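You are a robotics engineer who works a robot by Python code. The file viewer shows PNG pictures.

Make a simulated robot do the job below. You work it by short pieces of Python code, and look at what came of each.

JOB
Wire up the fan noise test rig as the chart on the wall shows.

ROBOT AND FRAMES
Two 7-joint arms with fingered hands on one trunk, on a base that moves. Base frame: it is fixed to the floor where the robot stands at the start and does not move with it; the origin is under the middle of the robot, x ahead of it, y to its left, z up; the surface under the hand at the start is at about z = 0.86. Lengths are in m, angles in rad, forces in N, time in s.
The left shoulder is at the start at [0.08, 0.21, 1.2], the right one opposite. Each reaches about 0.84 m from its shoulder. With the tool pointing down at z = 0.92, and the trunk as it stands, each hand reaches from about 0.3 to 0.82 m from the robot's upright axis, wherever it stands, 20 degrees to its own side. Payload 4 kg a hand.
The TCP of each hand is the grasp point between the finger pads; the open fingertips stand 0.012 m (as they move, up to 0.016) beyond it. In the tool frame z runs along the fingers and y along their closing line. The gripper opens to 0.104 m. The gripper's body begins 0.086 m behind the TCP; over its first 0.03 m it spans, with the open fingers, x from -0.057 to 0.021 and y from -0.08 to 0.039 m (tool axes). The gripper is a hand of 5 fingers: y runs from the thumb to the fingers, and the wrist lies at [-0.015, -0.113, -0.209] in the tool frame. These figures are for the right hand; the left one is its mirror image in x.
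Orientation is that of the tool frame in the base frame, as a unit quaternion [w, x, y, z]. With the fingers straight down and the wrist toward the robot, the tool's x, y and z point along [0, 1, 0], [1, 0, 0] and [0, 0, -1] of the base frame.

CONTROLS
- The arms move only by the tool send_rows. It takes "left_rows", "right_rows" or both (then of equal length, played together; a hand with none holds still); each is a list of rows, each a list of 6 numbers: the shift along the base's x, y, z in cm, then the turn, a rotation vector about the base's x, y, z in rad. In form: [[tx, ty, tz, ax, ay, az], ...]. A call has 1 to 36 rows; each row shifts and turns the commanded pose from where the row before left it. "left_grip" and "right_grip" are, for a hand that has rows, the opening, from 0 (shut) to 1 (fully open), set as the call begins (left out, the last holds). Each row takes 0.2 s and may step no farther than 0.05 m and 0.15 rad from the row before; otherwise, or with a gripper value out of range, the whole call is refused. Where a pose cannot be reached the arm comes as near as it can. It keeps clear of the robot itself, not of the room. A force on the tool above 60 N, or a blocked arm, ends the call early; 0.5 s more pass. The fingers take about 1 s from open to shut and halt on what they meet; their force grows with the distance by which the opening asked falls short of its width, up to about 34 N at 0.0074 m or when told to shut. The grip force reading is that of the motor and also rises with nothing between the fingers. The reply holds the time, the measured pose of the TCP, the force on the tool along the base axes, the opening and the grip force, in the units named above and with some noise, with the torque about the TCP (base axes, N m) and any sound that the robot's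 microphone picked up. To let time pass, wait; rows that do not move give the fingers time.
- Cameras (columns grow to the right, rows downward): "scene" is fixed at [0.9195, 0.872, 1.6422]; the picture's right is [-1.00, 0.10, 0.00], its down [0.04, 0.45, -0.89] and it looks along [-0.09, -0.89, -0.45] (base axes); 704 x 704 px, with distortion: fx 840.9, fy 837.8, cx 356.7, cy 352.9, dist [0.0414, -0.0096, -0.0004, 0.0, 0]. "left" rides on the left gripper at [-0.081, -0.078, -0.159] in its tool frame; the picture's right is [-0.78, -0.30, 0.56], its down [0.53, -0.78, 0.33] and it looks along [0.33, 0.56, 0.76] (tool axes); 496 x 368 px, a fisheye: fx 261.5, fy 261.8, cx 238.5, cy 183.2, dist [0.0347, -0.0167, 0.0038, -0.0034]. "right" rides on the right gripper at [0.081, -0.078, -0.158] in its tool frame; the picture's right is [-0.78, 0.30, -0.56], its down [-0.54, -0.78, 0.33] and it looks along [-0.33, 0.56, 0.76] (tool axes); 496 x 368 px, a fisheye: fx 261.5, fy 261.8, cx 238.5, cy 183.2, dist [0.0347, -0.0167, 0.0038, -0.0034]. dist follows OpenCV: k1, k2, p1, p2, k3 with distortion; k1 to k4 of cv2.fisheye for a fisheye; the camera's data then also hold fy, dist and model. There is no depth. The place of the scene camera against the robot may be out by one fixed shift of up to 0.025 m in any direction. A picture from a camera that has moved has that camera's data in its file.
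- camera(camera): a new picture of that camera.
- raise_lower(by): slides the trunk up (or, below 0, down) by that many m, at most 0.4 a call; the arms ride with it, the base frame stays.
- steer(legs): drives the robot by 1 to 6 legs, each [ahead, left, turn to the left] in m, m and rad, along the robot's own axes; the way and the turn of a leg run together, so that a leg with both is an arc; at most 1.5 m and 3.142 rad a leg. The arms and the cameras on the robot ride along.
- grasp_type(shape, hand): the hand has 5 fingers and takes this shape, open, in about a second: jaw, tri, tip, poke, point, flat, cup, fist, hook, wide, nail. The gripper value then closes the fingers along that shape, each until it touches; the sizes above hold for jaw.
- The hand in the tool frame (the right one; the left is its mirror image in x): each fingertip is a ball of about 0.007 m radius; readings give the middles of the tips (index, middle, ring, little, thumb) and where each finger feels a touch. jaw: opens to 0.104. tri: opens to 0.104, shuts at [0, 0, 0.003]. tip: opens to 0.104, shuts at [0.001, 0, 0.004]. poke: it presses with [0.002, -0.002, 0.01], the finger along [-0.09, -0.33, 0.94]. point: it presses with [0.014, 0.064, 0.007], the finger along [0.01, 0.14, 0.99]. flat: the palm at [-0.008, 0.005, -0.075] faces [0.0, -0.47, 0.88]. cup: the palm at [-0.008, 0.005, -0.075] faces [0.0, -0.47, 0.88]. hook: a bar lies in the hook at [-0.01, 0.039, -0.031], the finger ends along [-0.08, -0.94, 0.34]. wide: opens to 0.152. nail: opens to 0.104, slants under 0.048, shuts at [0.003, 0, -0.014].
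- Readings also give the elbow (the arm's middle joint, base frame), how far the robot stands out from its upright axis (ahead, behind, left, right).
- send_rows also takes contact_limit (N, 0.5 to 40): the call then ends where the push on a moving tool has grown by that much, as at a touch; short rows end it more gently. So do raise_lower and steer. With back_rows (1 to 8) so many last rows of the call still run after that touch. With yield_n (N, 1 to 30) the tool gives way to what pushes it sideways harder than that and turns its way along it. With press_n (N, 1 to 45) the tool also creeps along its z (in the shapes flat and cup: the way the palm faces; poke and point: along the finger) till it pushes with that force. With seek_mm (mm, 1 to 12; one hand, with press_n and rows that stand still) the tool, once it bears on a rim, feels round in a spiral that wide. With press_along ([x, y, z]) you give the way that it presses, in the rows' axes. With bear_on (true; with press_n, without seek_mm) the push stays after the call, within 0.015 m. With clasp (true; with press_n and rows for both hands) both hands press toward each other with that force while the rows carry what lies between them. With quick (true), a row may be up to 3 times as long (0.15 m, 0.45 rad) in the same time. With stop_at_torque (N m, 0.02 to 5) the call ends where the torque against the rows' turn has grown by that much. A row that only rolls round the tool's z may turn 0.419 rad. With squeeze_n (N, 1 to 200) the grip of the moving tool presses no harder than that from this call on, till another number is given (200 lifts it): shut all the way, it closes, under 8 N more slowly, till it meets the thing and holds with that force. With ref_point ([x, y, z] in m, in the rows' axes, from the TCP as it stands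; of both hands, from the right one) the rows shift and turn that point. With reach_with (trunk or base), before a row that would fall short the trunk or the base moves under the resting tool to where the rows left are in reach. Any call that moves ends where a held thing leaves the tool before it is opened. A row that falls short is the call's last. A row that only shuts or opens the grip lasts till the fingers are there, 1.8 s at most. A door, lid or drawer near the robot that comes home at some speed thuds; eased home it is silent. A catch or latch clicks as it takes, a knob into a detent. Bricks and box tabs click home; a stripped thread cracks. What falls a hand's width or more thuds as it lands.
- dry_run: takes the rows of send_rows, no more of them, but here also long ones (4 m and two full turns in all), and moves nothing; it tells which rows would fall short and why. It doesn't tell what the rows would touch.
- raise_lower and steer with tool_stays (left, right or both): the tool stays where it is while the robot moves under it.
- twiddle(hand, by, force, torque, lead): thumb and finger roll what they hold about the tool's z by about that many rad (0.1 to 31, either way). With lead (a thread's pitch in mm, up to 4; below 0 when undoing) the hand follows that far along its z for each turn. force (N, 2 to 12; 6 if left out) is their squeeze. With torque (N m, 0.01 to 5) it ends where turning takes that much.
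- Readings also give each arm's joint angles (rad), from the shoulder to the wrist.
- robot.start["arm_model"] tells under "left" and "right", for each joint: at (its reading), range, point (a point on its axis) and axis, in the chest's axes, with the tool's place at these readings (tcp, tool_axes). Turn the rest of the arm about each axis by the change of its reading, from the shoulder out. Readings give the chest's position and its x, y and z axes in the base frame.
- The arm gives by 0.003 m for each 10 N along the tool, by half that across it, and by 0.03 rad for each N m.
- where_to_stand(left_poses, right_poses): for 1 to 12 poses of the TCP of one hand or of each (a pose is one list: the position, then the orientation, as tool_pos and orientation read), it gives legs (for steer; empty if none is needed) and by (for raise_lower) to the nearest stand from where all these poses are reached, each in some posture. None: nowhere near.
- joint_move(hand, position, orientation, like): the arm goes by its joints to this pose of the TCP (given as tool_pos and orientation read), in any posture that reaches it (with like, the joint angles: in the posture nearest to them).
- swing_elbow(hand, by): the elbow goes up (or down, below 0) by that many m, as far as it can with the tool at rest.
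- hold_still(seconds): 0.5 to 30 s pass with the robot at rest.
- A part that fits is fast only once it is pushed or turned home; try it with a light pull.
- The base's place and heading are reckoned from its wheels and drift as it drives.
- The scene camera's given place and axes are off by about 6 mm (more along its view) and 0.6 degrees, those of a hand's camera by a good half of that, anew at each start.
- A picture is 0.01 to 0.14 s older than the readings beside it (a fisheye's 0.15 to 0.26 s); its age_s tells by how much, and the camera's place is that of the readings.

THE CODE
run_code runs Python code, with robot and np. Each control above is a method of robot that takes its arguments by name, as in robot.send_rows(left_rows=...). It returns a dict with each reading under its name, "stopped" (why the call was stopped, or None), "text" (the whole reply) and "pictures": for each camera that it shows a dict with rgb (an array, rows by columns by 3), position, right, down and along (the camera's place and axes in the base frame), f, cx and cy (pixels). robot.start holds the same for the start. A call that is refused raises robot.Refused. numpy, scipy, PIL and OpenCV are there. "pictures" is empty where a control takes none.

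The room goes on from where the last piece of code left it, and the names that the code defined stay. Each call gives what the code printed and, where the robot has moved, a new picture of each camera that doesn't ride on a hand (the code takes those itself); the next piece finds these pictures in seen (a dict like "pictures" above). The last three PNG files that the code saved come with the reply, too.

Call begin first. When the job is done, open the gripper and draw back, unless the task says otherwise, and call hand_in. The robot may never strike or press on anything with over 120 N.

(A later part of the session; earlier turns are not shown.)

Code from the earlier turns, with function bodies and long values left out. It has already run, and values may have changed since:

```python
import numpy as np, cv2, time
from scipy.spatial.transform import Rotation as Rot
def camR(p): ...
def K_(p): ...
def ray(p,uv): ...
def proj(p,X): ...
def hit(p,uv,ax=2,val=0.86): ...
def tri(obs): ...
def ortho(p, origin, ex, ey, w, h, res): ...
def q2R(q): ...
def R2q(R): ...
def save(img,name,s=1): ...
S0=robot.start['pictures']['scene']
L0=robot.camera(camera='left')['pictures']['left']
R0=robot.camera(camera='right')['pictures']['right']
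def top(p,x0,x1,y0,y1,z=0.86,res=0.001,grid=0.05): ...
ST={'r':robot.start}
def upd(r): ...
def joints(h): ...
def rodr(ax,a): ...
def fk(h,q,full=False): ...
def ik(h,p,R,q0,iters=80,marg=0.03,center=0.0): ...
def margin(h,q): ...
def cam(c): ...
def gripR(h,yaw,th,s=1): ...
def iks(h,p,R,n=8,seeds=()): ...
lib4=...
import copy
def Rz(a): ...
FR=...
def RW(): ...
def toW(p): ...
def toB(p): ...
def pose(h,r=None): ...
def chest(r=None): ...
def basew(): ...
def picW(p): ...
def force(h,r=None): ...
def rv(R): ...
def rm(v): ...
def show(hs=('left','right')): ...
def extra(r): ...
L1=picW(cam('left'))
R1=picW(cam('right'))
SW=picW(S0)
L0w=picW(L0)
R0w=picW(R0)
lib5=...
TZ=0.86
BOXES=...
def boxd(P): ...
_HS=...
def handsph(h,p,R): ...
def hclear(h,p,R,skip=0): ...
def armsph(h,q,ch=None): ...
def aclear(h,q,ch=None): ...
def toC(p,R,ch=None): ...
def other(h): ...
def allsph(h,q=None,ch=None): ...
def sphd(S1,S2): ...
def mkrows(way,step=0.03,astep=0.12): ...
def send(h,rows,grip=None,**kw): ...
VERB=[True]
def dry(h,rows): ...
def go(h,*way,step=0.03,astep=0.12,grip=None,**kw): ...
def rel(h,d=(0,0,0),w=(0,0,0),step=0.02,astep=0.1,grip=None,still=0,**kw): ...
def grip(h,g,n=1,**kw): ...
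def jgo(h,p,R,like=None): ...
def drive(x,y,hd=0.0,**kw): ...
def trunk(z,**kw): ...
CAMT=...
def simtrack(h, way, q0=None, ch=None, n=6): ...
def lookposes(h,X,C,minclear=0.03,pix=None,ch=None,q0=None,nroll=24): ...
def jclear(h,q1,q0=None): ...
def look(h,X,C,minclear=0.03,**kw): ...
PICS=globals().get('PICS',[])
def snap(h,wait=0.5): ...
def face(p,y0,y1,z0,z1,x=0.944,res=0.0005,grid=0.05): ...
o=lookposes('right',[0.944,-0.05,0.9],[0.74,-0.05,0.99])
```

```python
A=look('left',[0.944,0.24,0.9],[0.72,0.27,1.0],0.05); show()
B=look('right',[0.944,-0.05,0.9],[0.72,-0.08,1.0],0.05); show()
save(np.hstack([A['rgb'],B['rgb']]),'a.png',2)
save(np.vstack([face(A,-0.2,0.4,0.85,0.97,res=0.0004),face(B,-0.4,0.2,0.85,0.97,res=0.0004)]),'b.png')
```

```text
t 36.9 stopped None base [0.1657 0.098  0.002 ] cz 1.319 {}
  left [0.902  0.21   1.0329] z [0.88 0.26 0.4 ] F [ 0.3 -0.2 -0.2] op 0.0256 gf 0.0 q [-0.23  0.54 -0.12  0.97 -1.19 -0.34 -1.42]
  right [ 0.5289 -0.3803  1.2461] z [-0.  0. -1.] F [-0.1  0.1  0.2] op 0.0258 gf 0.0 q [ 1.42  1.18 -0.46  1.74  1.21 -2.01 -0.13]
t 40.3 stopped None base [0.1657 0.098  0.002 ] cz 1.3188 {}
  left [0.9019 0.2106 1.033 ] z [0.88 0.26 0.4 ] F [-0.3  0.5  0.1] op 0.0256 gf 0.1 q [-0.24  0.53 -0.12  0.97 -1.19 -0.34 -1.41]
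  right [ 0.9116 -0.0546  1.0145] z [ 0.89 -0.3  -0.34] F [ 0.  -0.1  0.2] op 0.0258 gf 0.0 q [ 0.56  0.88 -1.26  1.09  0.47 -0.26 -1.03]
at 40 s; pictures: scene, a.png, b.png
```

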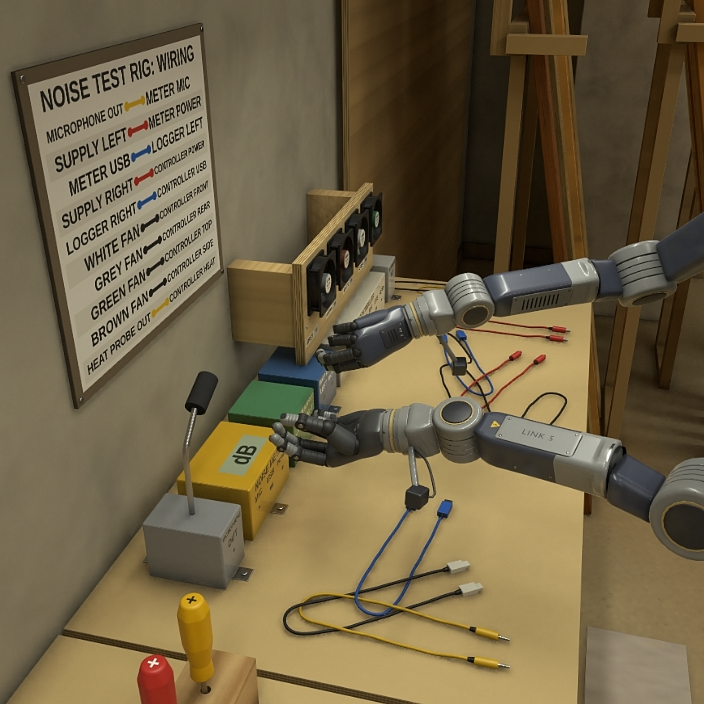

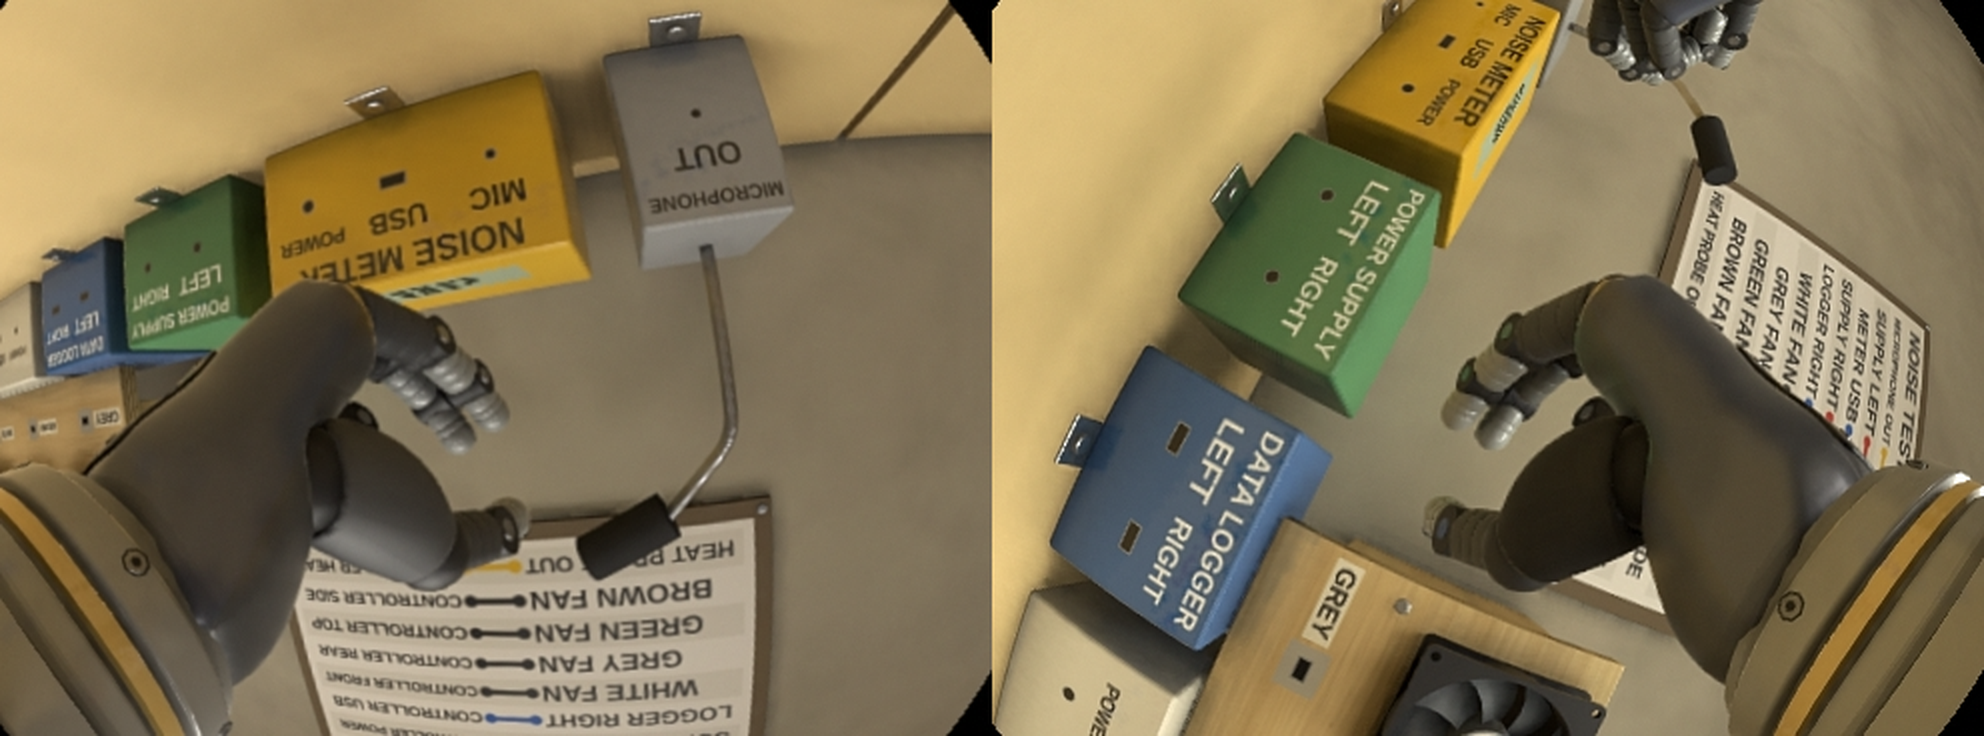

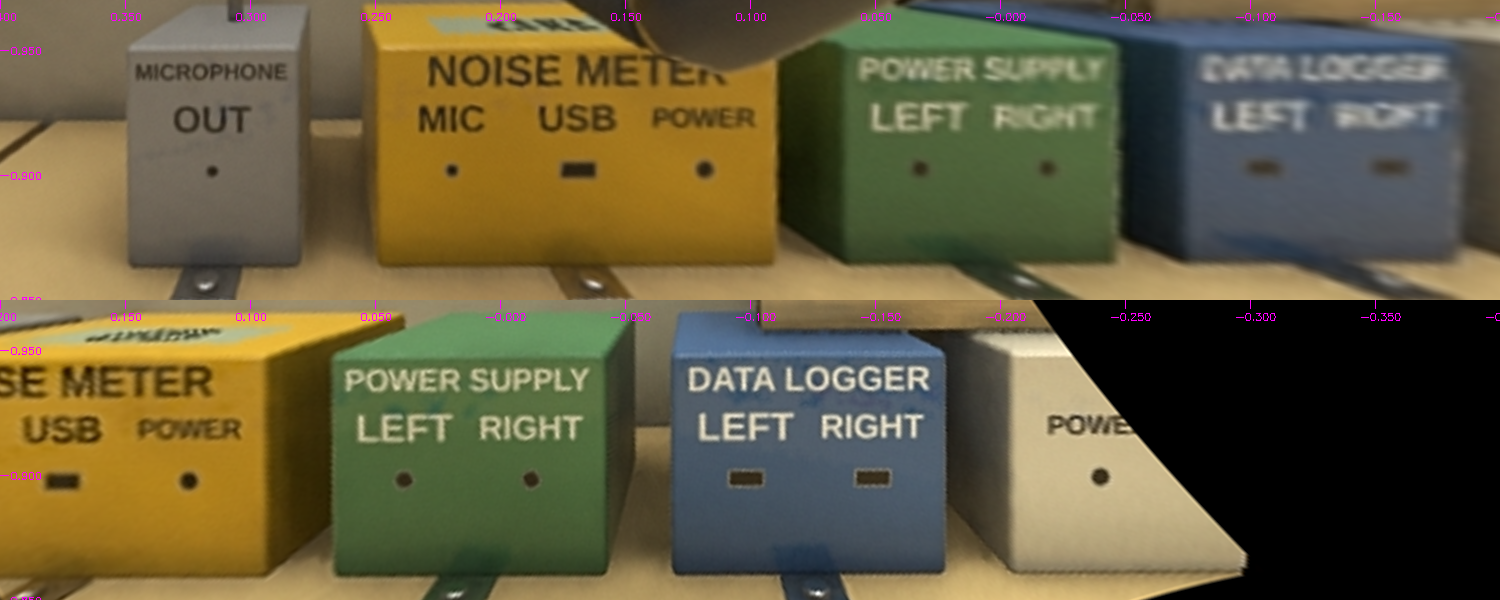

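```python
lib6=r'''
if 'SOCK' not in globals():
    SOCK={n:np.array([0.944,y,0.90]) for n,y in dict(mic_out=.315,m_mic=.221,m_usb=.171,m_pow=.121,s_left=.036,s_right=-.014,l_left=-.099,l_right=-.149,c_pow=-.239,c_usb=-.289,c_front=-.339,c_rear=-.389,c_top=-.439,c_side=-.489,c_heat=-.539,p_out=-.643).items()}
    SOCK.update({n:np.array([0.967,y,1.0]) for n,y in dict(grey=-.178,brown=-.298,white=-.418,green=-.538).items()})
KIND={n:'fan' for n in SOCK}
KIND.update(mic_out='jack',m_mic='jack',c_heat='jack',p_out='jack',m_pow='bar',s_left='bar',s_right='bar',c_pow='bar',m_usb='usb',l_left='usb',l_right='usb',c_usb='usb')
SZ=dict(jack=(0.0045,0.0045),bar=(0.0065,0.0065),usb=(0.013,0.006),fan=(0.011,0.0075))
USED=globals().get('USED',set())
def findsock(P,n,win=0.011,dbg=None,X=None):
    X=SOCK[n] if X is None else X; res=0.00025; uv=proj(P,X)[0]
    if not(10<uv[0]<486 and 10<uv[1]<358): return None
    v=X-P['position']; dist=np.linalg.norm(v)
    if v[0]/dist<0.35 or dist>0.55 or v@P['along']<0: return None
    w,h=SZ[KIND[n]]; W=win+w/2+0.004; H=win+h/2+0.004
    im=ortho(P,[X[0],X[1]+W,X[2]+H],[0,-1,0],[0,0,-1],2*W,2*H,res); g=im.astype(np.float32).max(2)*0.5+im.astype(np.float32).mean(2)*0.5
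    tw=int((w+0.008)/res)|1; th=int((h+0.008)/res)|1; T=np.ones((th,tw),np.float32)
    yy,xx=np.mgrid[:th,:tw]; xx=(xx-tw//2)*res; yy=(yy-th//2)*res
    T[((xx**2+yy**2)<(w/2)**2) if KIND[n] in('jack','bar') else (abs(xx)<w/2)&(abs(yy)<h/2)]=0
    T=cv2.GaussianBlur(T,(0,0),max(1.5,0.7*dist/261/res))
    M=cv2.matchTemplate(g,T,cv2.TM_CCOEFF_NORMED); j,i=np.unravel_index(M.argmax(),M.shape); sc=M[j,i]
    if sc<0.8 or i in(0,M.shape[1]-1) or j in(0,M.shape[0]-1): return None
    di=(M[j,i-1]-M[j,i+1])/(2*(M[j,i-1]-2*sc+M[j,i+1])); dj=(M[j-1,i]-M[j+1,i])/(2*(M[j-1,i]-2*sc+M[j+1,i]))
    u=i+di+tw//2; vv=j+dj+th//2
    if g[int(vv),int(u)]>0.78*np.median(g[j:j+th,i:i+tw]): return None
    Y=np.array([X[0],X[1]+W-u*res,X[2]+H-vv*res])
    if dbg is not None:
        im=im.copy(); cv2.drawMarker(im,(int(round(u)),int(round(vv))),(255,0,255),0,8); dbg.append(cv2.resize(im,(120,120)))
    return proj(P,Y)[0],Y,sc
def socks(P,win=0.011,dbg=None):
    o={}
    for n in SOCK:
        if n in USED: continue
        f=findsock(P,n,win,dbg)
        if f: o[n]=f
    return o
'''
open('lib6.py','w').write(lib6); exec(lib6)
CAL=[A,B]
for X,C in [([0.944,0.1,0.9],[0.70,0.25,1.02]),([0.944,0.2,0.9],[0.76,0.36,1.08]),([0.944,0.2,0.9],[0.74,0.15,1.12])]:
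    P=look('left',X,C,0.05)
    if P: CAL.append(P)
for X,C in [([0.944,-0.1,0.9],[0.70,-0.25,1.02]),([0.944,-0.3,0.92],[0.70,-0.3,1.0]),([0.944,-0.2,0.9],[0.72,-0.1,1.15])]:
    P=look('right',X,C,0.05)
    if P: CAL.append(P)
dbg=[]
for P in CAL:
    o=socks(P,dbg=dbg); print(P['hand'],P['position'],{n:(tuple(((f[1]-SOCK[n])[1:]*1000).round(1).tolist()),round(float(f[2]),2)) for n,f in o.items()})
dbg+= [np.zeros((120,120,3),np.uint8)]*(-len(dbg)%12)
save(np.vstack([np.hstack(dbg[i:i+12]) for i in range(0,len(dbg),12)]),'a.png')
save(np.vstack([np.hstack([P['rgb'] for P in CAL[2:5]]),np.hstack([P['rgb'] for P in CAL[-3:]])]),'b.png')
```

```text
left [0.7194 0.2686 1.0016] {'mic_out': ((0.2, 1.6), 0.99), 'm_mic': ((-1.7, 2.0), 0.99), 'm_usb': ((-2.2, 2.2), 0.99), 'm_pow': ((-2.8, 2.4), 0.99), 's_left': ((-3.9, 2.6), 0.99), 's_right': ((-4.8, 2.8), 0.99), 'l_left': ((-6.3, 3.0), 0.98), 'l_right': ((-7.0, 3.2), 0.97)}
right [ 0.7199 -0.0777  0.999 ] {'m_usb': ((4.2, -2.5), 0.99), 'm_pow': ((3.6, -2.2), 1.0), 's_left': ((2.5, -1.8), 0.96), 's_right': ((1.8, -1.6), 0.95), 'l_left': ((0.6, -1.2), 0.91), 'l_right': ((0.0, -1.0), 0.91), 'c_pow': ((-1.0, -0.6), 0.99), 'grey': ((8.6, -7.4), 0.96)}
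left [0.6991 0.2499 1.0216] {'m_usb': ((-3.7, 0.8), 0.99), 'm_pow': ((-4.5, 0.8), 1.0), 's_left': ((-6.1, 0.8), 0.97), 's_right': ((-7.4, 0.7), 0.98)}
left [0.7592 0.3619 1.0793] {'m_mic': ((-4.9, -5.8), 0.98), 'm_usb': ((-6.4, -6.0), 0.98), 'm_pow': ((-7.9, -6.2), 0.97), 's_left': ((-10.6, -6.7), 0.89)}
left [0.7414 0.1488 1.1189] {'mic_out': ((5.7, -8.1), 0.97), 'm_mic': ((2.3, -7.8), 0.98), 'm_usb': ((1.1, -7.6), 0.98), 'm_pow': ((0.1, -7.4), 0.99), 's_left': ((-1.5, -7.1), 0.99), 's_right': ((-2.3, -6.9), 0.99)}
right [ 0.7014 -0.2502  1.0216] {'m_mic': ((5.0, -1.1), 0.95), 'm_usb': ((4.3, -0.8), 0.99), 'm_pow': ((3.9, -0.5), 0.99), 's_left': ((2.9, 0.3), 0.99), 's_right': ((2.4, 0.6), 0.99), 'l_left': ((1.5, 1.0), 0.97), 'l_right': ((1.3, 1.3), 0.97), 'c_pow': ((0.7, 2.0), 0.99), 'c_usb': ((0.4, 2.3), 0.98), 'grey': ((2.2, -4.6), 0.96), 'brown': ((6.7, -3.9), 0.96)}
right [ 0.7014 -0.3003  0.9995] {'m_usb': ((7.0, -2.2), 0.98), 'm_pow': ((6.2, -2.2), 0.94), 'c_pow': ((1.6, -0.2), 0.99), 'c_usb': ((1.1, -0.0), 0.99), 'c_front': ((0.9, 0.2), 0.97), 'c_rear': ((0.6, 0.4), 0.97), 'brown': ((5.1, -7.1), 0.96)}
right [ 0.7209 -0.0992  1.1513] {'l_left': ((1.3, -3.0), 0.98), 'l_right': ((0.4, -2.6), 0.98), 'c_pow': ((-0.4, -2.1), 0.99), 'c_usb': ((-0.9, -1.8), 0.99), 'grey': ((8.5, -1.6), 0.97)}
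at 54 s; pictures: scene, a.png, b.png
```

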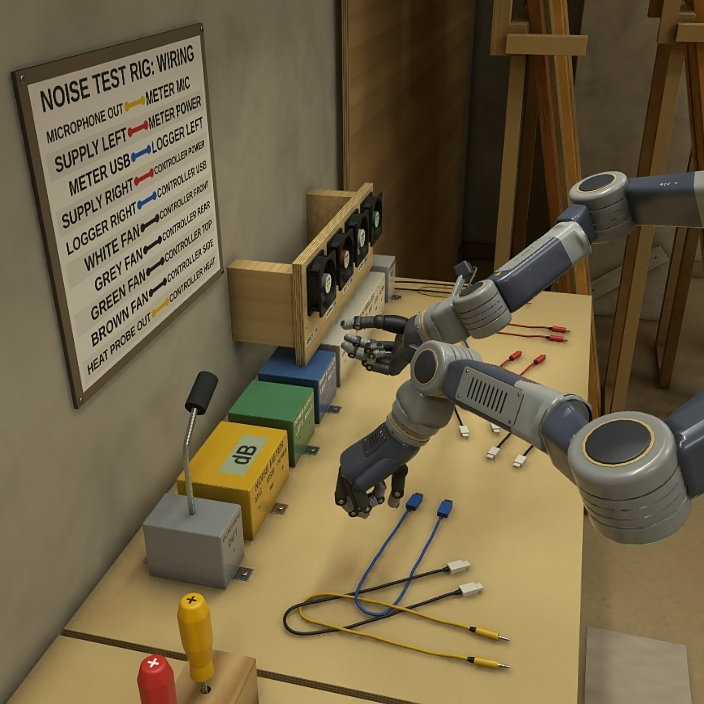

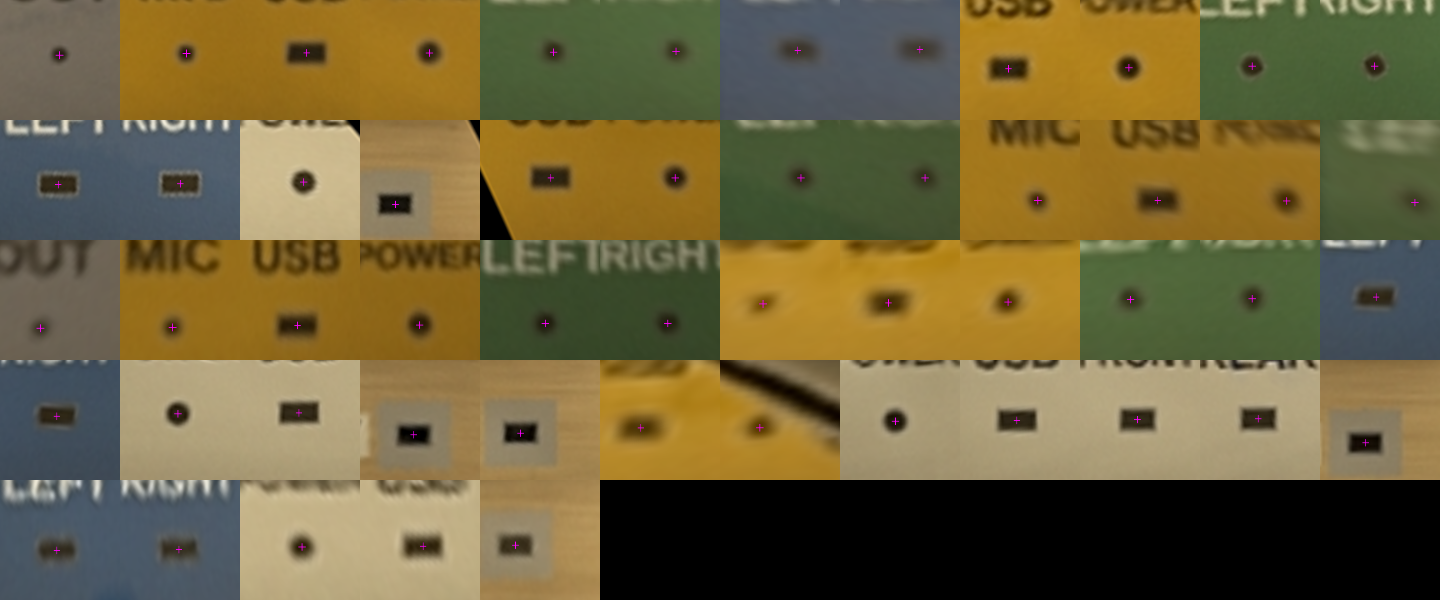

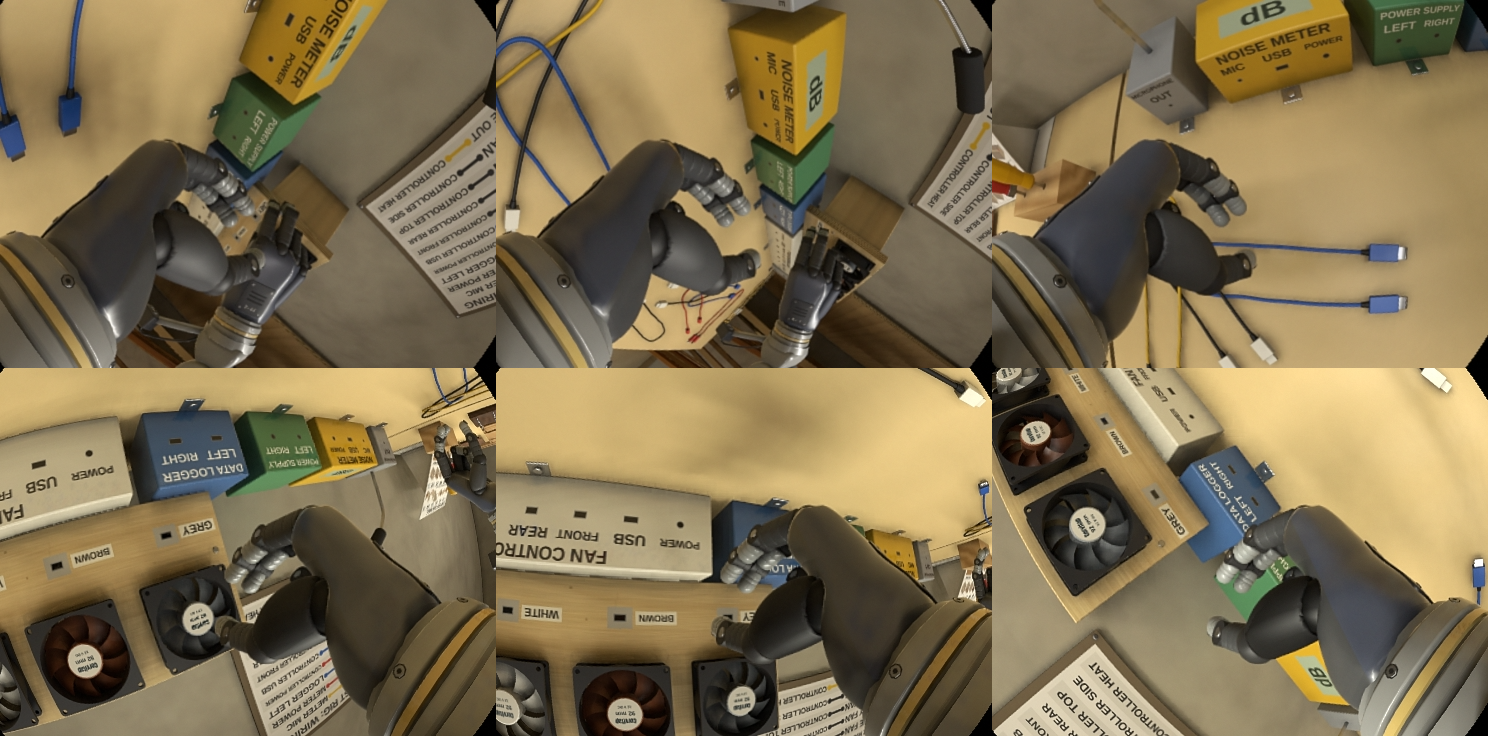

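```python
for X,C in [([0.944,0.25,0.9],[0.70,0.42,1.05]),([0.944,0.28,0.9],[0.74,0.28,1.10]),([0.944,0.15,0.9],[0.68,0.15,1.02]),([0.944,0.28,0.9],[0.70,0.12,1.05])]:
    P=look('left',X,C,0.05,pix=[[(330,100)],[(265,70)],[(400,200)]][len(CAL)%3])
    if P: CAL.append(P)
P=look('left',[0.75,0.3,0.86],[0.62,0.42,1.12],0.05)
if P: CAL.append(P)
for X,C in [([0.944,-0.4,0.92],[0.70,-0.28,1.08]),([0.944,-0.1,0.9],[0.70,-0.05,1.05]),([0.944,0.1,0.9],[0.72,-0.02,1.05]),([0.944,0.05,0.9],[0.74,0.05,1.12]),([0.944,-0.2,0.9],[0.72,-0.35,1.1])]:
    P=look('right',X,C,0.05,pix=[[(150,100)],[(215,70)],[(80,200)]][len(CAL)%3])
    if P: CAL.append(P)
from scipy.optimize import least_squares
OBS=[socks(P,0.014) for P in CAL]
print([(P['hand'][0],len(o)) for P,o in zip(CAL,OBS)])
def adj(P,dt,dw):
    Q=dict(P); R=camR(P); Q['position']=P['position']+R@dt; R=R@rm(dw); Q['right'],Q['down'],Q['along']=R.T; return Q
def BA(CAL,OBS,sp=0.001,sr=0.002):
    names=sorted({n for o in OBS for n in o}); N=len(names); M=len(CAL)
    def res(x):
        r=[]; X=x[12:12+3*N].reshape(N,3); V=x[12+3*N:].reshape(M,6)
        for k,(P,o) in enumerate(zip(CAL,OBS)):
            if not o: continue
            c=x[:6] if P['hand']=='left' else x[6:12]
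            Q=adj(P,c[:3]+V[k,:3],c[3:]+V[k,3:]); ii=[names.index(n) for n in o]
            r.append(((proj(Q,X[ii])-np.array([o[n][0] for n in o]))/0.2).ravel())
        r+= [(V/np.array([sp]*3+[sr]*3)).ravel(),x[:12]/np.array(([0.004]*3+[0.008]*3)*2),((X-np.array([SOCK[n] for n in names]))/0.02).ravel()]
        return np.concatenate(r)
    x0=np.r_[np.zeros(12),np.array([SOCK[n] for n in names]).ravel(),np.zeros(6*M)]
    s=least_squares(res,x0,loss='soft_l1',f_scale=2,x_scale=0.001)
    cov=np.linalg.inv(s.jac.T@s.jac); sd=np.sqrt(np.diag(cov))
    nobs=2*sum(len(o) for o in OBS)
    print('px rms',np.sqrt(np.mean(s.fun[:nobs]**2))*0.2,'max',abs(s.fun[:nobs]).max()*0.2)
    print('left',s.x[:6],sd[:6]);print('right',s.x[6:12],sd[6:12])
    X=s.x[12:12+3*N].reshape(N,3)
    for i in np.argsort(-X[:,1]): print(names[i],X[i],sd[12+3*i:15+3*i])
    print((s.x[12+3*N:].reshape(M,6)*1000).round(1))
    return s.x[:12],dict(zip(names,X))
cx_,SX=BA(CAL,OBS)
```

```text
no look pose 26
no look pose 8
[('l', 8), ('r', 8), ('l', 5), ('l', 4), ('l', 6), ('r', 11), ('r', 7), ('r', 6), ('l', 6), ('l', 4), ('l', 3), ('l', 2), ('r', 9), ('r', 13), ('r', 6), ('r', 7)]
px rms 0.03432741822675411 max 0.10557353545743808
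left [-0.0008 -0.0023 -0.0007  0.0009  0.0031  0.001 ] [0.0007 0.0009 0.0008 0.0022 0.0018 0.0018]
right [ 0.0006 -0.0007 -0.0005 -0.001  -0.0024  0.0028] [0.0008 0.0008 0.0009 0.0018 0.0016 0.0019]
mic_out [0.9404 0.316  0.8996] [0.001  0.0006 0.0008]
m_mic [0.9403 0.2211 0.8999] [0.0009 0.0004 0.0006]
m_usb [0.9404 0.1712 0.9001] [0.0009 0.0004 0.0006]
m_pow [0.9403 0.1213 0.9002] [0.0009 0.0004 0.0005]
s_left [0.9404 0.0365 0.9003] [0.0009 0.0005 0.0005]
s_right [ 0.9404 -0.0134  0.9004] [0.0009 0.0005 0.0005]
l_left [ 0.9404 -0.0984  0.9005] [0.0009 0.0006 0.0006]
l_right [ 0.9404 -0.1484  0.9006] [0.0009 0.0007 0.0007]
grey [ 0.9753 -0.1732  0.9926] [0.001  0.0007 0.0006]
c_pow [ 0.9401 -0.2381  0.901 ] [0.001  0.0008 0.0008]
c_usb [ 0.9399 -0.288   0.9012] [0.0011 0.0009 0.0009]
brown [ 0.9751 -0.2929  0.9929] [0.0011 0.0009 0.0008]
c_front [ 0.9398 -0.3378  0.9013] [0.0012 0.001  0.001 ]
c_rear [ 0.9396 -0.3875  0.9015] [0.0013 0.0012 0.0011]
white [ 0.9692 -0.4099  0.9948] [0.0175 0.0085 0.0056]
c_top [ 0.9429 -0.4396  0.899 ] [0.0142 0.0094 0.0106]
c_side [ 0.9427 -0.4898  0.8992] [0.0132 0.0114 0.0099]
green [ 0.9723 -0.53    0.9939] [0.0147 0.0135 0.0048]
c_heat [ 0.9424 -0.54    0.8993] [0.0122 0.0131 0.0092]
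[[ 0.4 -0.6 -0.5  0.9 -0.4  0.9]
 [ 0.3  1.1  0.  -0.   0.5 -0.5]
 [-0.7 -0.8  0.1  1.4 -0.2 -0.9]
 [ 0.8  1.   0.1 -1.3  1.9 -0.1]
 [-0.7  0.7 -0.9  0.1 -0.5  0.8]
 [ 0.1 -0.9 -0.8  0.7  0.4  1.3]
 [ 0.5  0.4 -0.7 -0.2  0.1 -0.7]
 [-0.  -0.2 -0.2  0.1 -0.2  0.6]
 [ 0.1  0.3 -0.1 -0.9  0.7 -0.4]
 [-0.   0.1  1.2 -0.3 -1.1  0.3]
 [-0.3 -0.3  0.3  0.2 -0.4 -0. ]
 [ 0.3 -0.6 -0.1  0.2  0.3 -0.6]
 [-0.4  0.4  0.7 -0.6 -0.3 -0.3]
 [ 0.2  0.1  0.5 -0.4 -0.4 -0.8]
 [-0.1  0.   0.5 -0.5  0.2  0.2]
 [-0.4 -1.  -0.1  0.9 -0.4  0.6]]
at 77 s; pictures: scene
```

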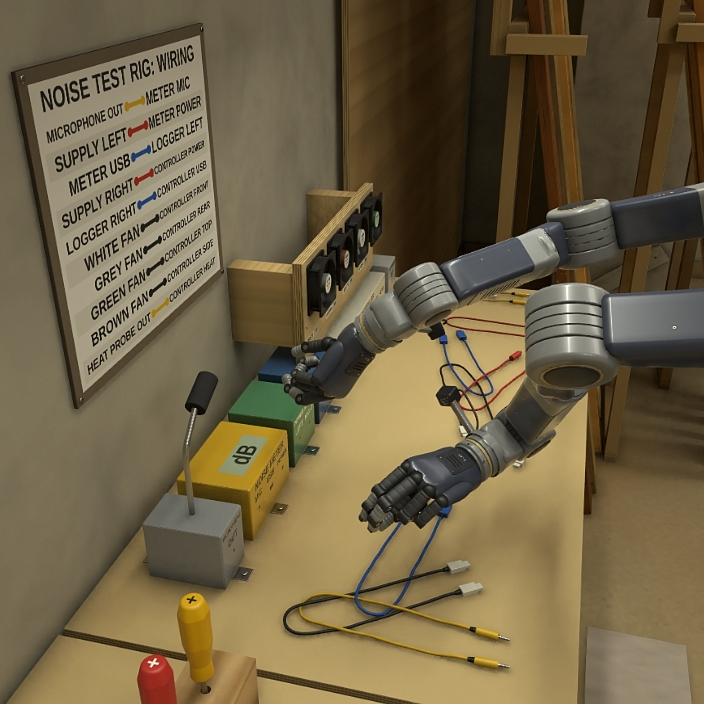

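```python
CC={'left':cx_[:6],'right':cx_[6:]}
for n,y in dict(mic_out=.3165,m_mic=.2215,m_usb=.1715,m_pow=.1215,s_left=.0365,s_right=-.0135,l_left=-.0985,l_right=-.1485,c_pow=-.2385,c_usb=-.2885,c_front=-.3385,c_rear=-.3885,c_top=-.4385,c_side=-.4885,c_heat=-.5385,p_out=-.6335).items(): SOCK[n]=np.array([0.940,y,0.9003])
for n,y in dict(grey=-.1735,brown=-.2935,white=-.4135,green=-.5335).items(): SOCK[n]=np.array([0.975,y,0.9923])
BOXES[1]=((0.940,-0.68,TZ),(1.12,0.352,0.95)); BOXES[2]=((0.975,-0.60,0.95),(1.12,-0.11,1.155)); BOXES[3]=((0.948,-0.585,1.03),(1.0,-0.125,1.135))
lib7=r'''
def adj(P,dt,dw):
    Q=dict(P); R=camR(P); Q['position']=P['position']+R@dt; R=R@rm(dw); Q['right'],Q['down'],Q['along']=R.T; return Q
def snap(h,wait=0.5):
    if wait: upd(robot.hold_still(seconds=wait))
    P=adj(picW(cam(h)),CC[h][:3],CC[h][3:]); P['hand']=h; P['r']=ST['r']; P['id']=len(PICS); P['FR']=copy.deepcopy(FR); P['tool']={k:pose(k) for k in('left','right')}; PICS.append(P); return P
def topc(P,c,half=0.04,z=0.865,res=0.0002,grid=0.01):
    x1=c[0]+half;y1=c[1]+half
    im=ortho(P,[x1,y1,z],[0,-1,0],[-1,0,0],2*half,2*half,res).copy()
    if grid:
        for y in np.arange(np.ceil((y1-2*half)/grid)*grid,y1,grid):
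            u=int(round((y1-y)/res)); cv2.line(im,(u,0),(u,6),(255,0,255),1); cv2.putText(im,'%d'%round(y*1000),(u-12,16),0,0.33,(160,0,160),1)
        for x in np.arange(np.ceil((x1-2*half)/grid)*grid,x1,grid):
            v=int(round((x1-x)/res)); cv2.line(im,(0,v),(6,v),(255,0,255),1); cv2.putText(im,'%d'%round(x*1000),(8,v+4),0,0.33,(160,0,160),1)
    return im
def persp(P,X,half=0.04,n=400,up=(0,0,1)):
    X=np.array(X,float); d=X-P['position']; d/=np.linalg.norm(d); ex=np.cross(d,up); ex/=np.linalg.norm(ex); ey=np.cross(d,ex)
    return ortho(P,X-half*ex-half*ey,ex,ey,2*half,2*half,2*half/n).copy()
def scenew(): return picW(cam('scene'))
'''
open('lib7.py','w').write(lib7); exec(lib7)
A=look('right',[0.715,0.11,0.865],[0.70,-0.03,0.98],0.03)
B=look('left',[0.63,0.3,0.865],[0.60,0.33,1.04],0.03)
show()
if A: save(np.hstack([cv2.resize(A['rgb'],(992,736),interpolation=cv2.INTER_CUBIC),persp(A,[0.715,0.11,0.865],0.05,736)]),'a.png')
if B: save(np.hstack([cv2.resize(B['rgb'],(992,736),interpolation=cv2.INTER_CUBIC),topc(B,[0.63,0.31],0.11,res=0.22/736,grid=0.02)]),'b.png')
save(S0['rgb'][480:690,270:520],'c.png',5)
```

```text
no look pose 0
t 79.6 stopped None base [0.1657 0.098  0.002 ] cz 1.3208 {}
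  left [0.7528 0.2863 0.963 ] z [ 0.6   0.41 -0.69] F [-0.1 -0.2 -0.2] op 0.0256 gf 0.0 q [-0.04  1.33 -2.44  1.14 -2.47  1.78 -0.23]
  right [0.7866 0.1333 0.9196] z [ 0.35  0.49 -0.8 ] F [-0.2 -0.   0.2] op 0.0258 gf 0.1 q [-0.01  1.   -0.56  0.28  1.66 -1.27 -2.42]
at 80 s; pictures: scene, a.png, c.png
```

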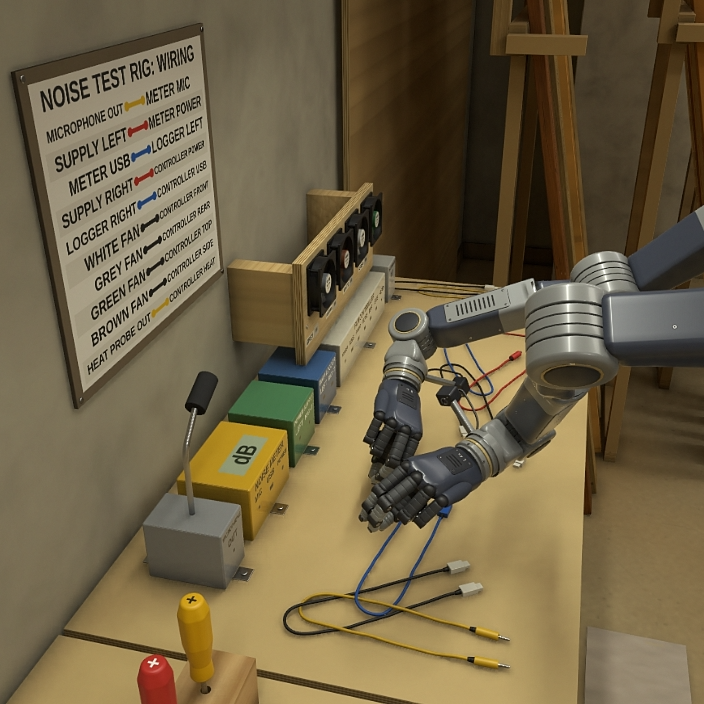

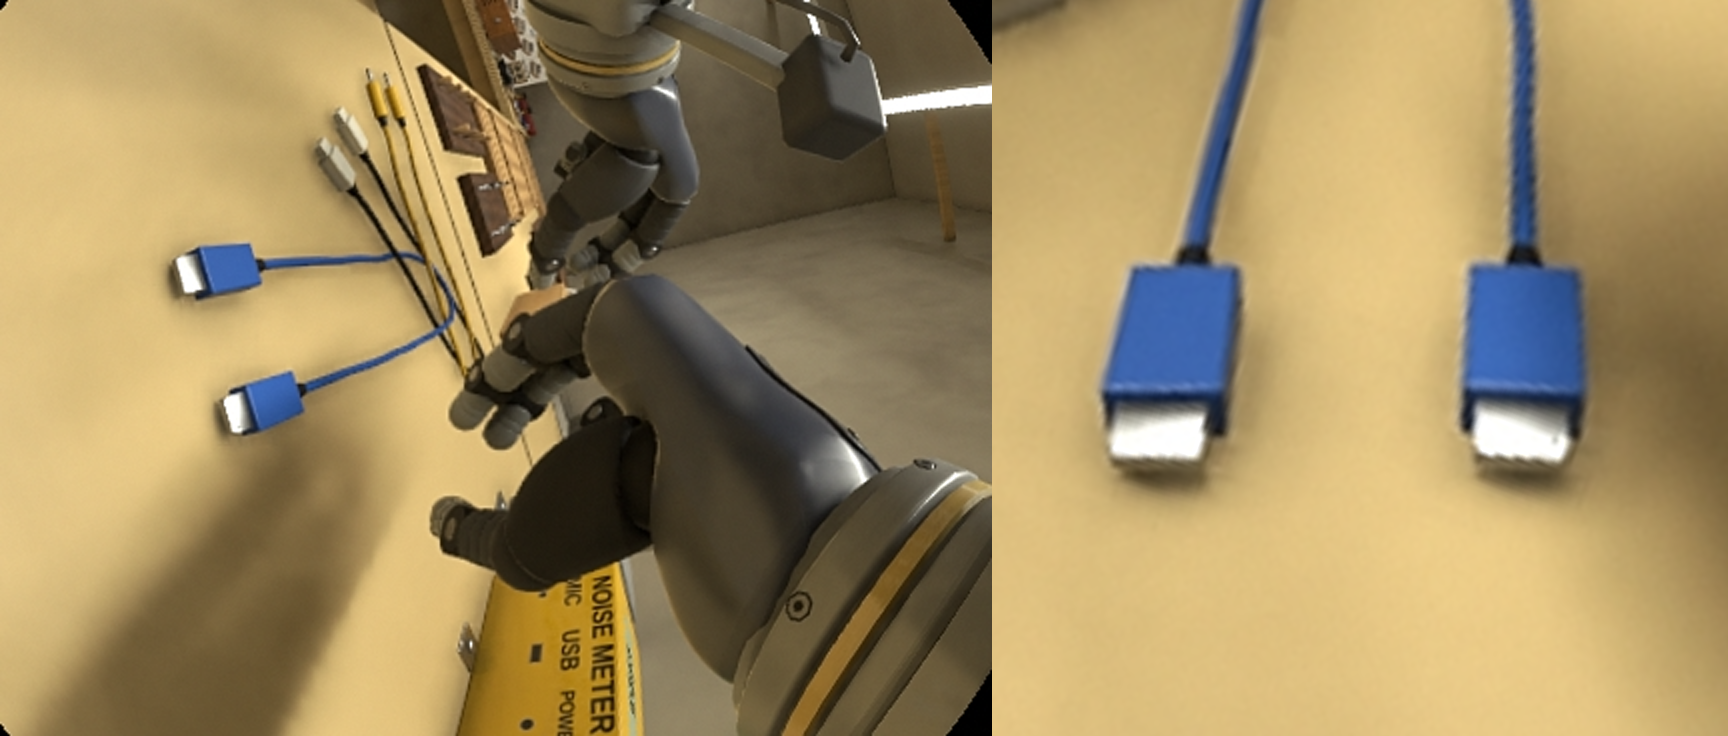

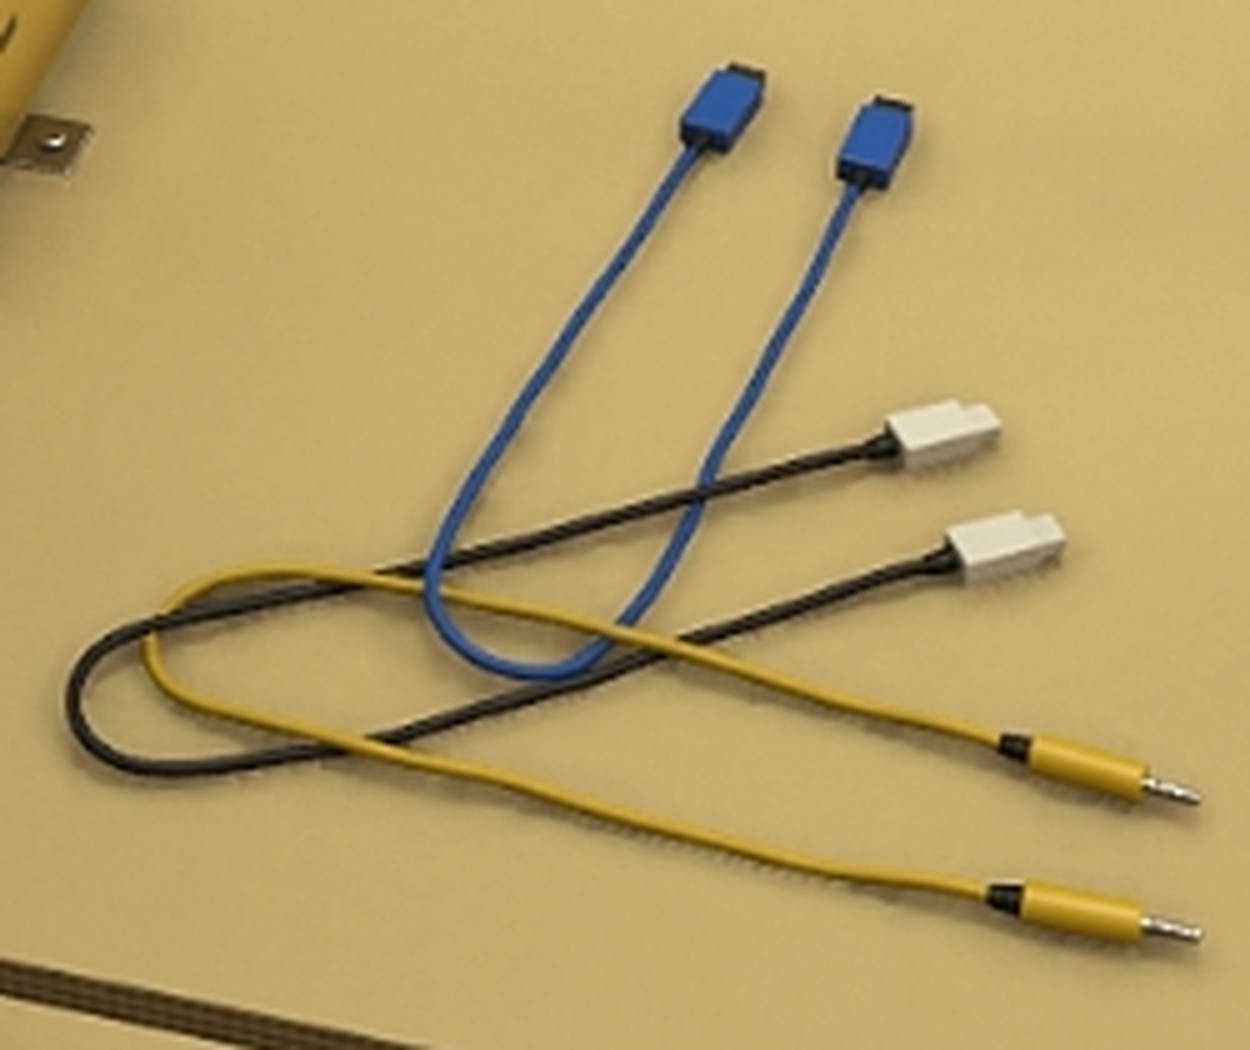

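```python
PA=A
rel('left',[-0.05,0.1,0.15]); show()
p,R=pose('left')
A=look('right',[0.74,0.31,0.865],[0.70,0.16,0.97],0.03)
show()
if A: save(np.hstack([cv2.resize(A['rgb'],(992,736),interpolation=cv2.INTER_CUBIC),persp(A,[0.76,0.32,0.865],0.07,736)]),'a.png')
save(persp(PA,[0.76,0.32,0.865],0.08,800),'b.png')
```

```text
t 82.1 stopped None base [0.1657 0.098  0.002 ] cz 1.3201 {}
  left [0.7025 0.3858 1.1128] z [ 0.6   0.41 -0.69] F [0.3 0.5 0.3] op 0.0256 gf 0.0 q [ 0.33  1.83 -2.42  1.84 -2.43  1.84 -0.19]
  right [0.7865 0.1336 0.9195] z [ 0.35  0.49 -0.8 ] F [-0.3 -1.  -0.1] op 0.0258 gf 0.2 q [-0.01  1.   -0.56  0.27  1.66 -1.27 -2.42]
t 84.8 stopped None base [0.1657 0.098  0.002 ] cz 1.321 {}
  left [0.7024 0.3863 1.1125] z [ 0.6   0.41 -0.69] F [-0.1 -0.2  0.1] op 0.0256 gf 0.0 q [ 0.33  1.83 -2.42  1.84 -2.43  1.84 -0.19]
  right [0.8009 0.3243 0.9567] z [ 0.79  0.44 -0.44] F [-0.1  0.1 -0.1] op 0.0258 gf 0.1 q [-0.37  0.94 -0.57  0.49  1.48 -0.63 -2.68]
at 85 s; pictures: scene, a.png, b.png
```

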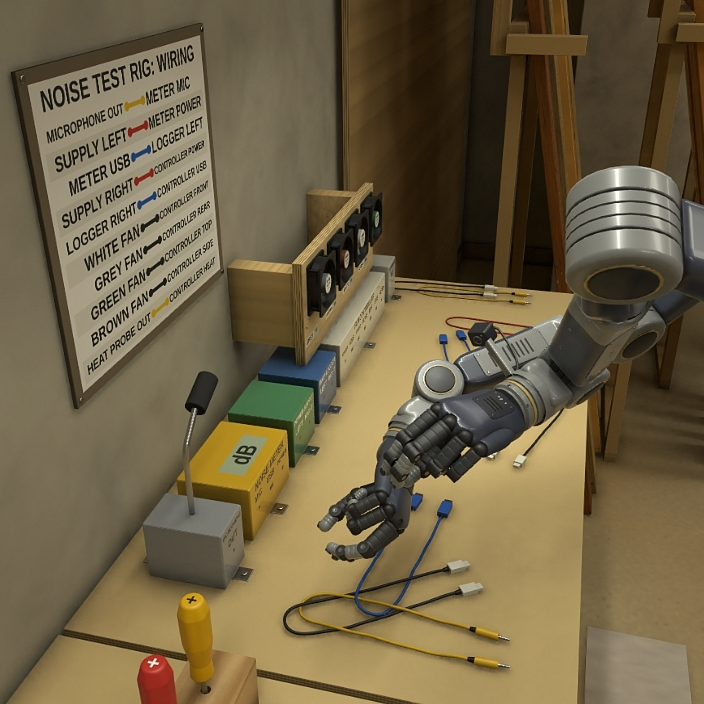

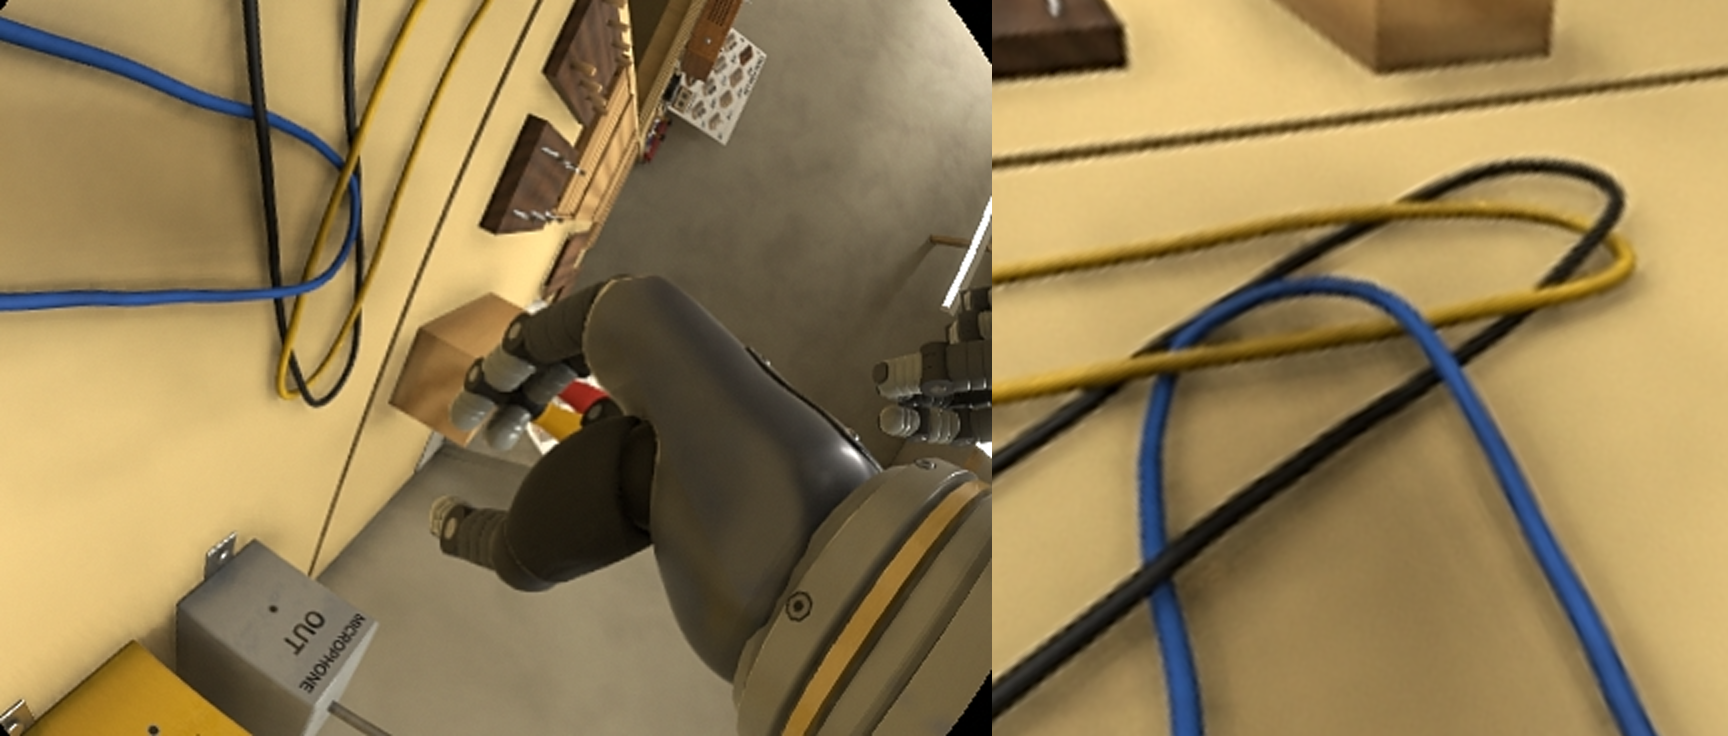

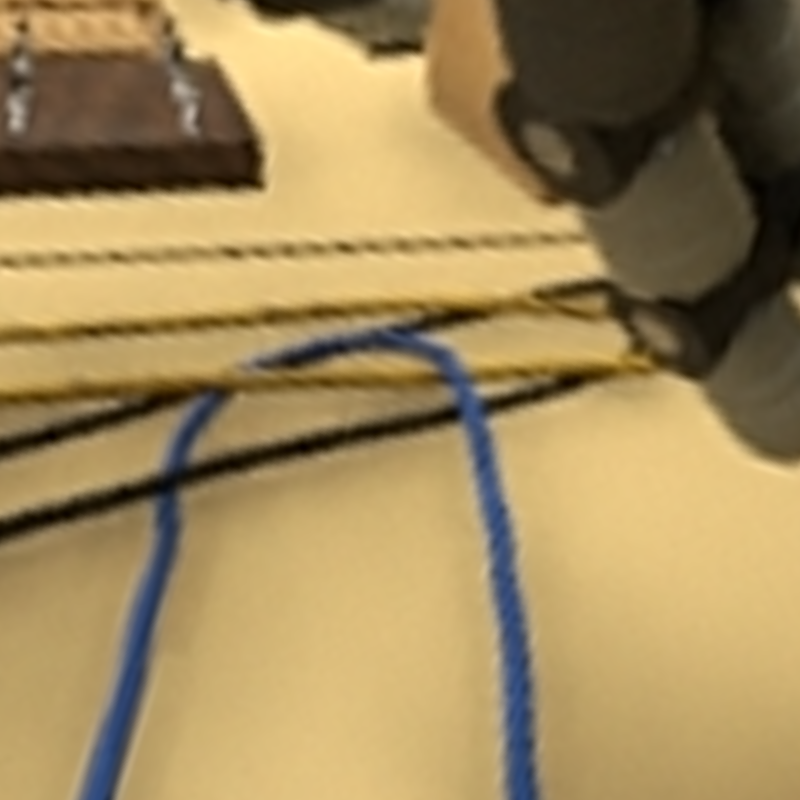

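```python
rel('right',[-0.05,-0.15,0.10]); show('right')
for th in (20,30):
  for cz in (1.25,1.4,1.52):
    print('th',th,'cz',cz)
    for x in (0.3,0.4,0.5):
        line='   x %.2f'%x
        for y in (-0.4,-0.25,-0.1,0.05,0.2):
            o=iks('right',np.array([x,y,0.87-cz]),gripR('right',np.pi,np.radians(th),1),n=4)
            line+='  %.2f:%s'%(y,'%.2f'%o[0][0] if o else '----')
        print(line)
o=iks('right',np.array([0.35,-0.15,0.87-1.35]),gripR('right',np.pi,np.radians(25),1),n=20)
for m,q in o: print(round(m,2),q.round(2),fk('right',q,True)[2][3])
```

```text
t 87.8 stopped None base [0.1657 0.098  0.002 ] cz 1.3209 {}
  right [0.7525 0.1741 1.0571] z [ 0.79  0.44 -0.44] F [ 0.4  0.1 -0.3] op 0.0258 gf 0.1 q [ 0.2   0.68 -0.72  1.37  1.15 -1.03 -2.22]
th 20 cz 1.25
   x 0.30  -0.40:0.27  -0.25:0.42  -0.10:0.48  0.05:0.61  0.20:0.84
   x 0.40  -0.40:0.18  -0.25:0.39  -0.10:0.65  0.05:0.64  0.20:0.76
   x 0.50  -0.40:----  -0.25:0.28  -0.10:0.60  0.05:0.57  0.20:----
th 20 cz 1.4
   x 0.30  -0.40:0.56  -0.25:0.44  -0.10:0.53  0.05:0.66  0.20:0.71
   x 0.40  -0.40:----  -0.25:0.46  -0.10:0.75  0.05:0.67  0.20:----
   x 0.50  -0.40:----  -0.25:----  -0.10:----  0.05:----  0.20:----
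th 20 cz 1.52
   x 0.30  -0.40:----  -0.25:0.43  -0.10:0.64  0.05:----  0.20:----
   x 0.40  -0.40:----  -0.25:----  -0.10:----  0.05:----  0.20:----
   x 0.50  -0.40:----  -0.25:----  -0.10:----  0.05:----  0.20:----
th 30 cz 1.25
   x 0.30  -0.40:0.21  -0.25:0.36  -0.10:0.68  0.05:0.60  0.20:0.79
   x 0.40  -0.40:0.09  -0.25:0.50  -0.10:0.42  0.05:0.56  0.20:0.50
   x 0.50  -0.40:----  -0.25:----  -0.10:0.31  0.05:0.10  0.20:----
th 30 cz 1.4
   x 0.30  -0.40:0.36  -0.25:0.41  -0.10:0.52  0.05:0.84  0.20:0.44
   x 0.40  -0.40:----  -0.25:0.26  -0.10:0.52  0.05:0.31  0.20:----
   x 0.50  -0.40:----  -0.25:----  -0.10:----  0.05:----  0.20:----
th 30 cz 1.52
   x 0.30  -0.40:----  -0.25:----  -0.10:0.29  0.05:----  0.20:----
   x 0.40  -0.40:----  -0.25:----  -0.10:----  0.05:----  0.20:----
   x 0.50  -0.40:----  -0.25:----  -0.10:----  0.05:----  0.20:----
0.61 [ 0.91  0.79 -1.65  1.15  1.62 -1.4  -1.23] [ 0.1937 -0.3896 -0.2086]
0.46 [ 0.9   0.65 -1.42  1.15  1.4  -1.54 -1.24] [ 0.173  -0.3602 -0.2402]
0.45 [ 0.9   0.64 -1.4   1.15  1.39 -1.55 -1.24] [ 0.1717 -0.3578 -0.2422]
0.37 [-0.46  1.16  2.17  1.15  1.89  1.64  0.79] [ 0.3202 -0.0685 -0.1098]
0.36 [ 0.85  0.54 -1.21  1.15 -1.91  1.65  1.88] [ 0.1617 -0.332  -0.2598]
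0.35 [-0.44  1.19  2.22  1.15  1.83  1.6   0.78] [ 0.3269 -0.0734 -0.1004]
0.31 [-0.5   1.11  2.09  1.15  1.99  1.69  0.81] [ 0.309  -0.0625 -0.1251]
0.29 [ 0.79  0.47 -1.03  1.15  1.11 -1.72 -1.29] [ 0.1561 -0.3103 -0.2708]
0.21 [ 0.65  0.4  -0.77  1.15  0.96 -1.8  -1.34] [ 0.1523 -0.2821 -0.2809]
0.11 [ 0.33  0.33 -0.27  1.15  0.74 -1.9  -1.43] [ 0.1524 -0.2396 -0.2888]
at 88 s; pictures: scene
```

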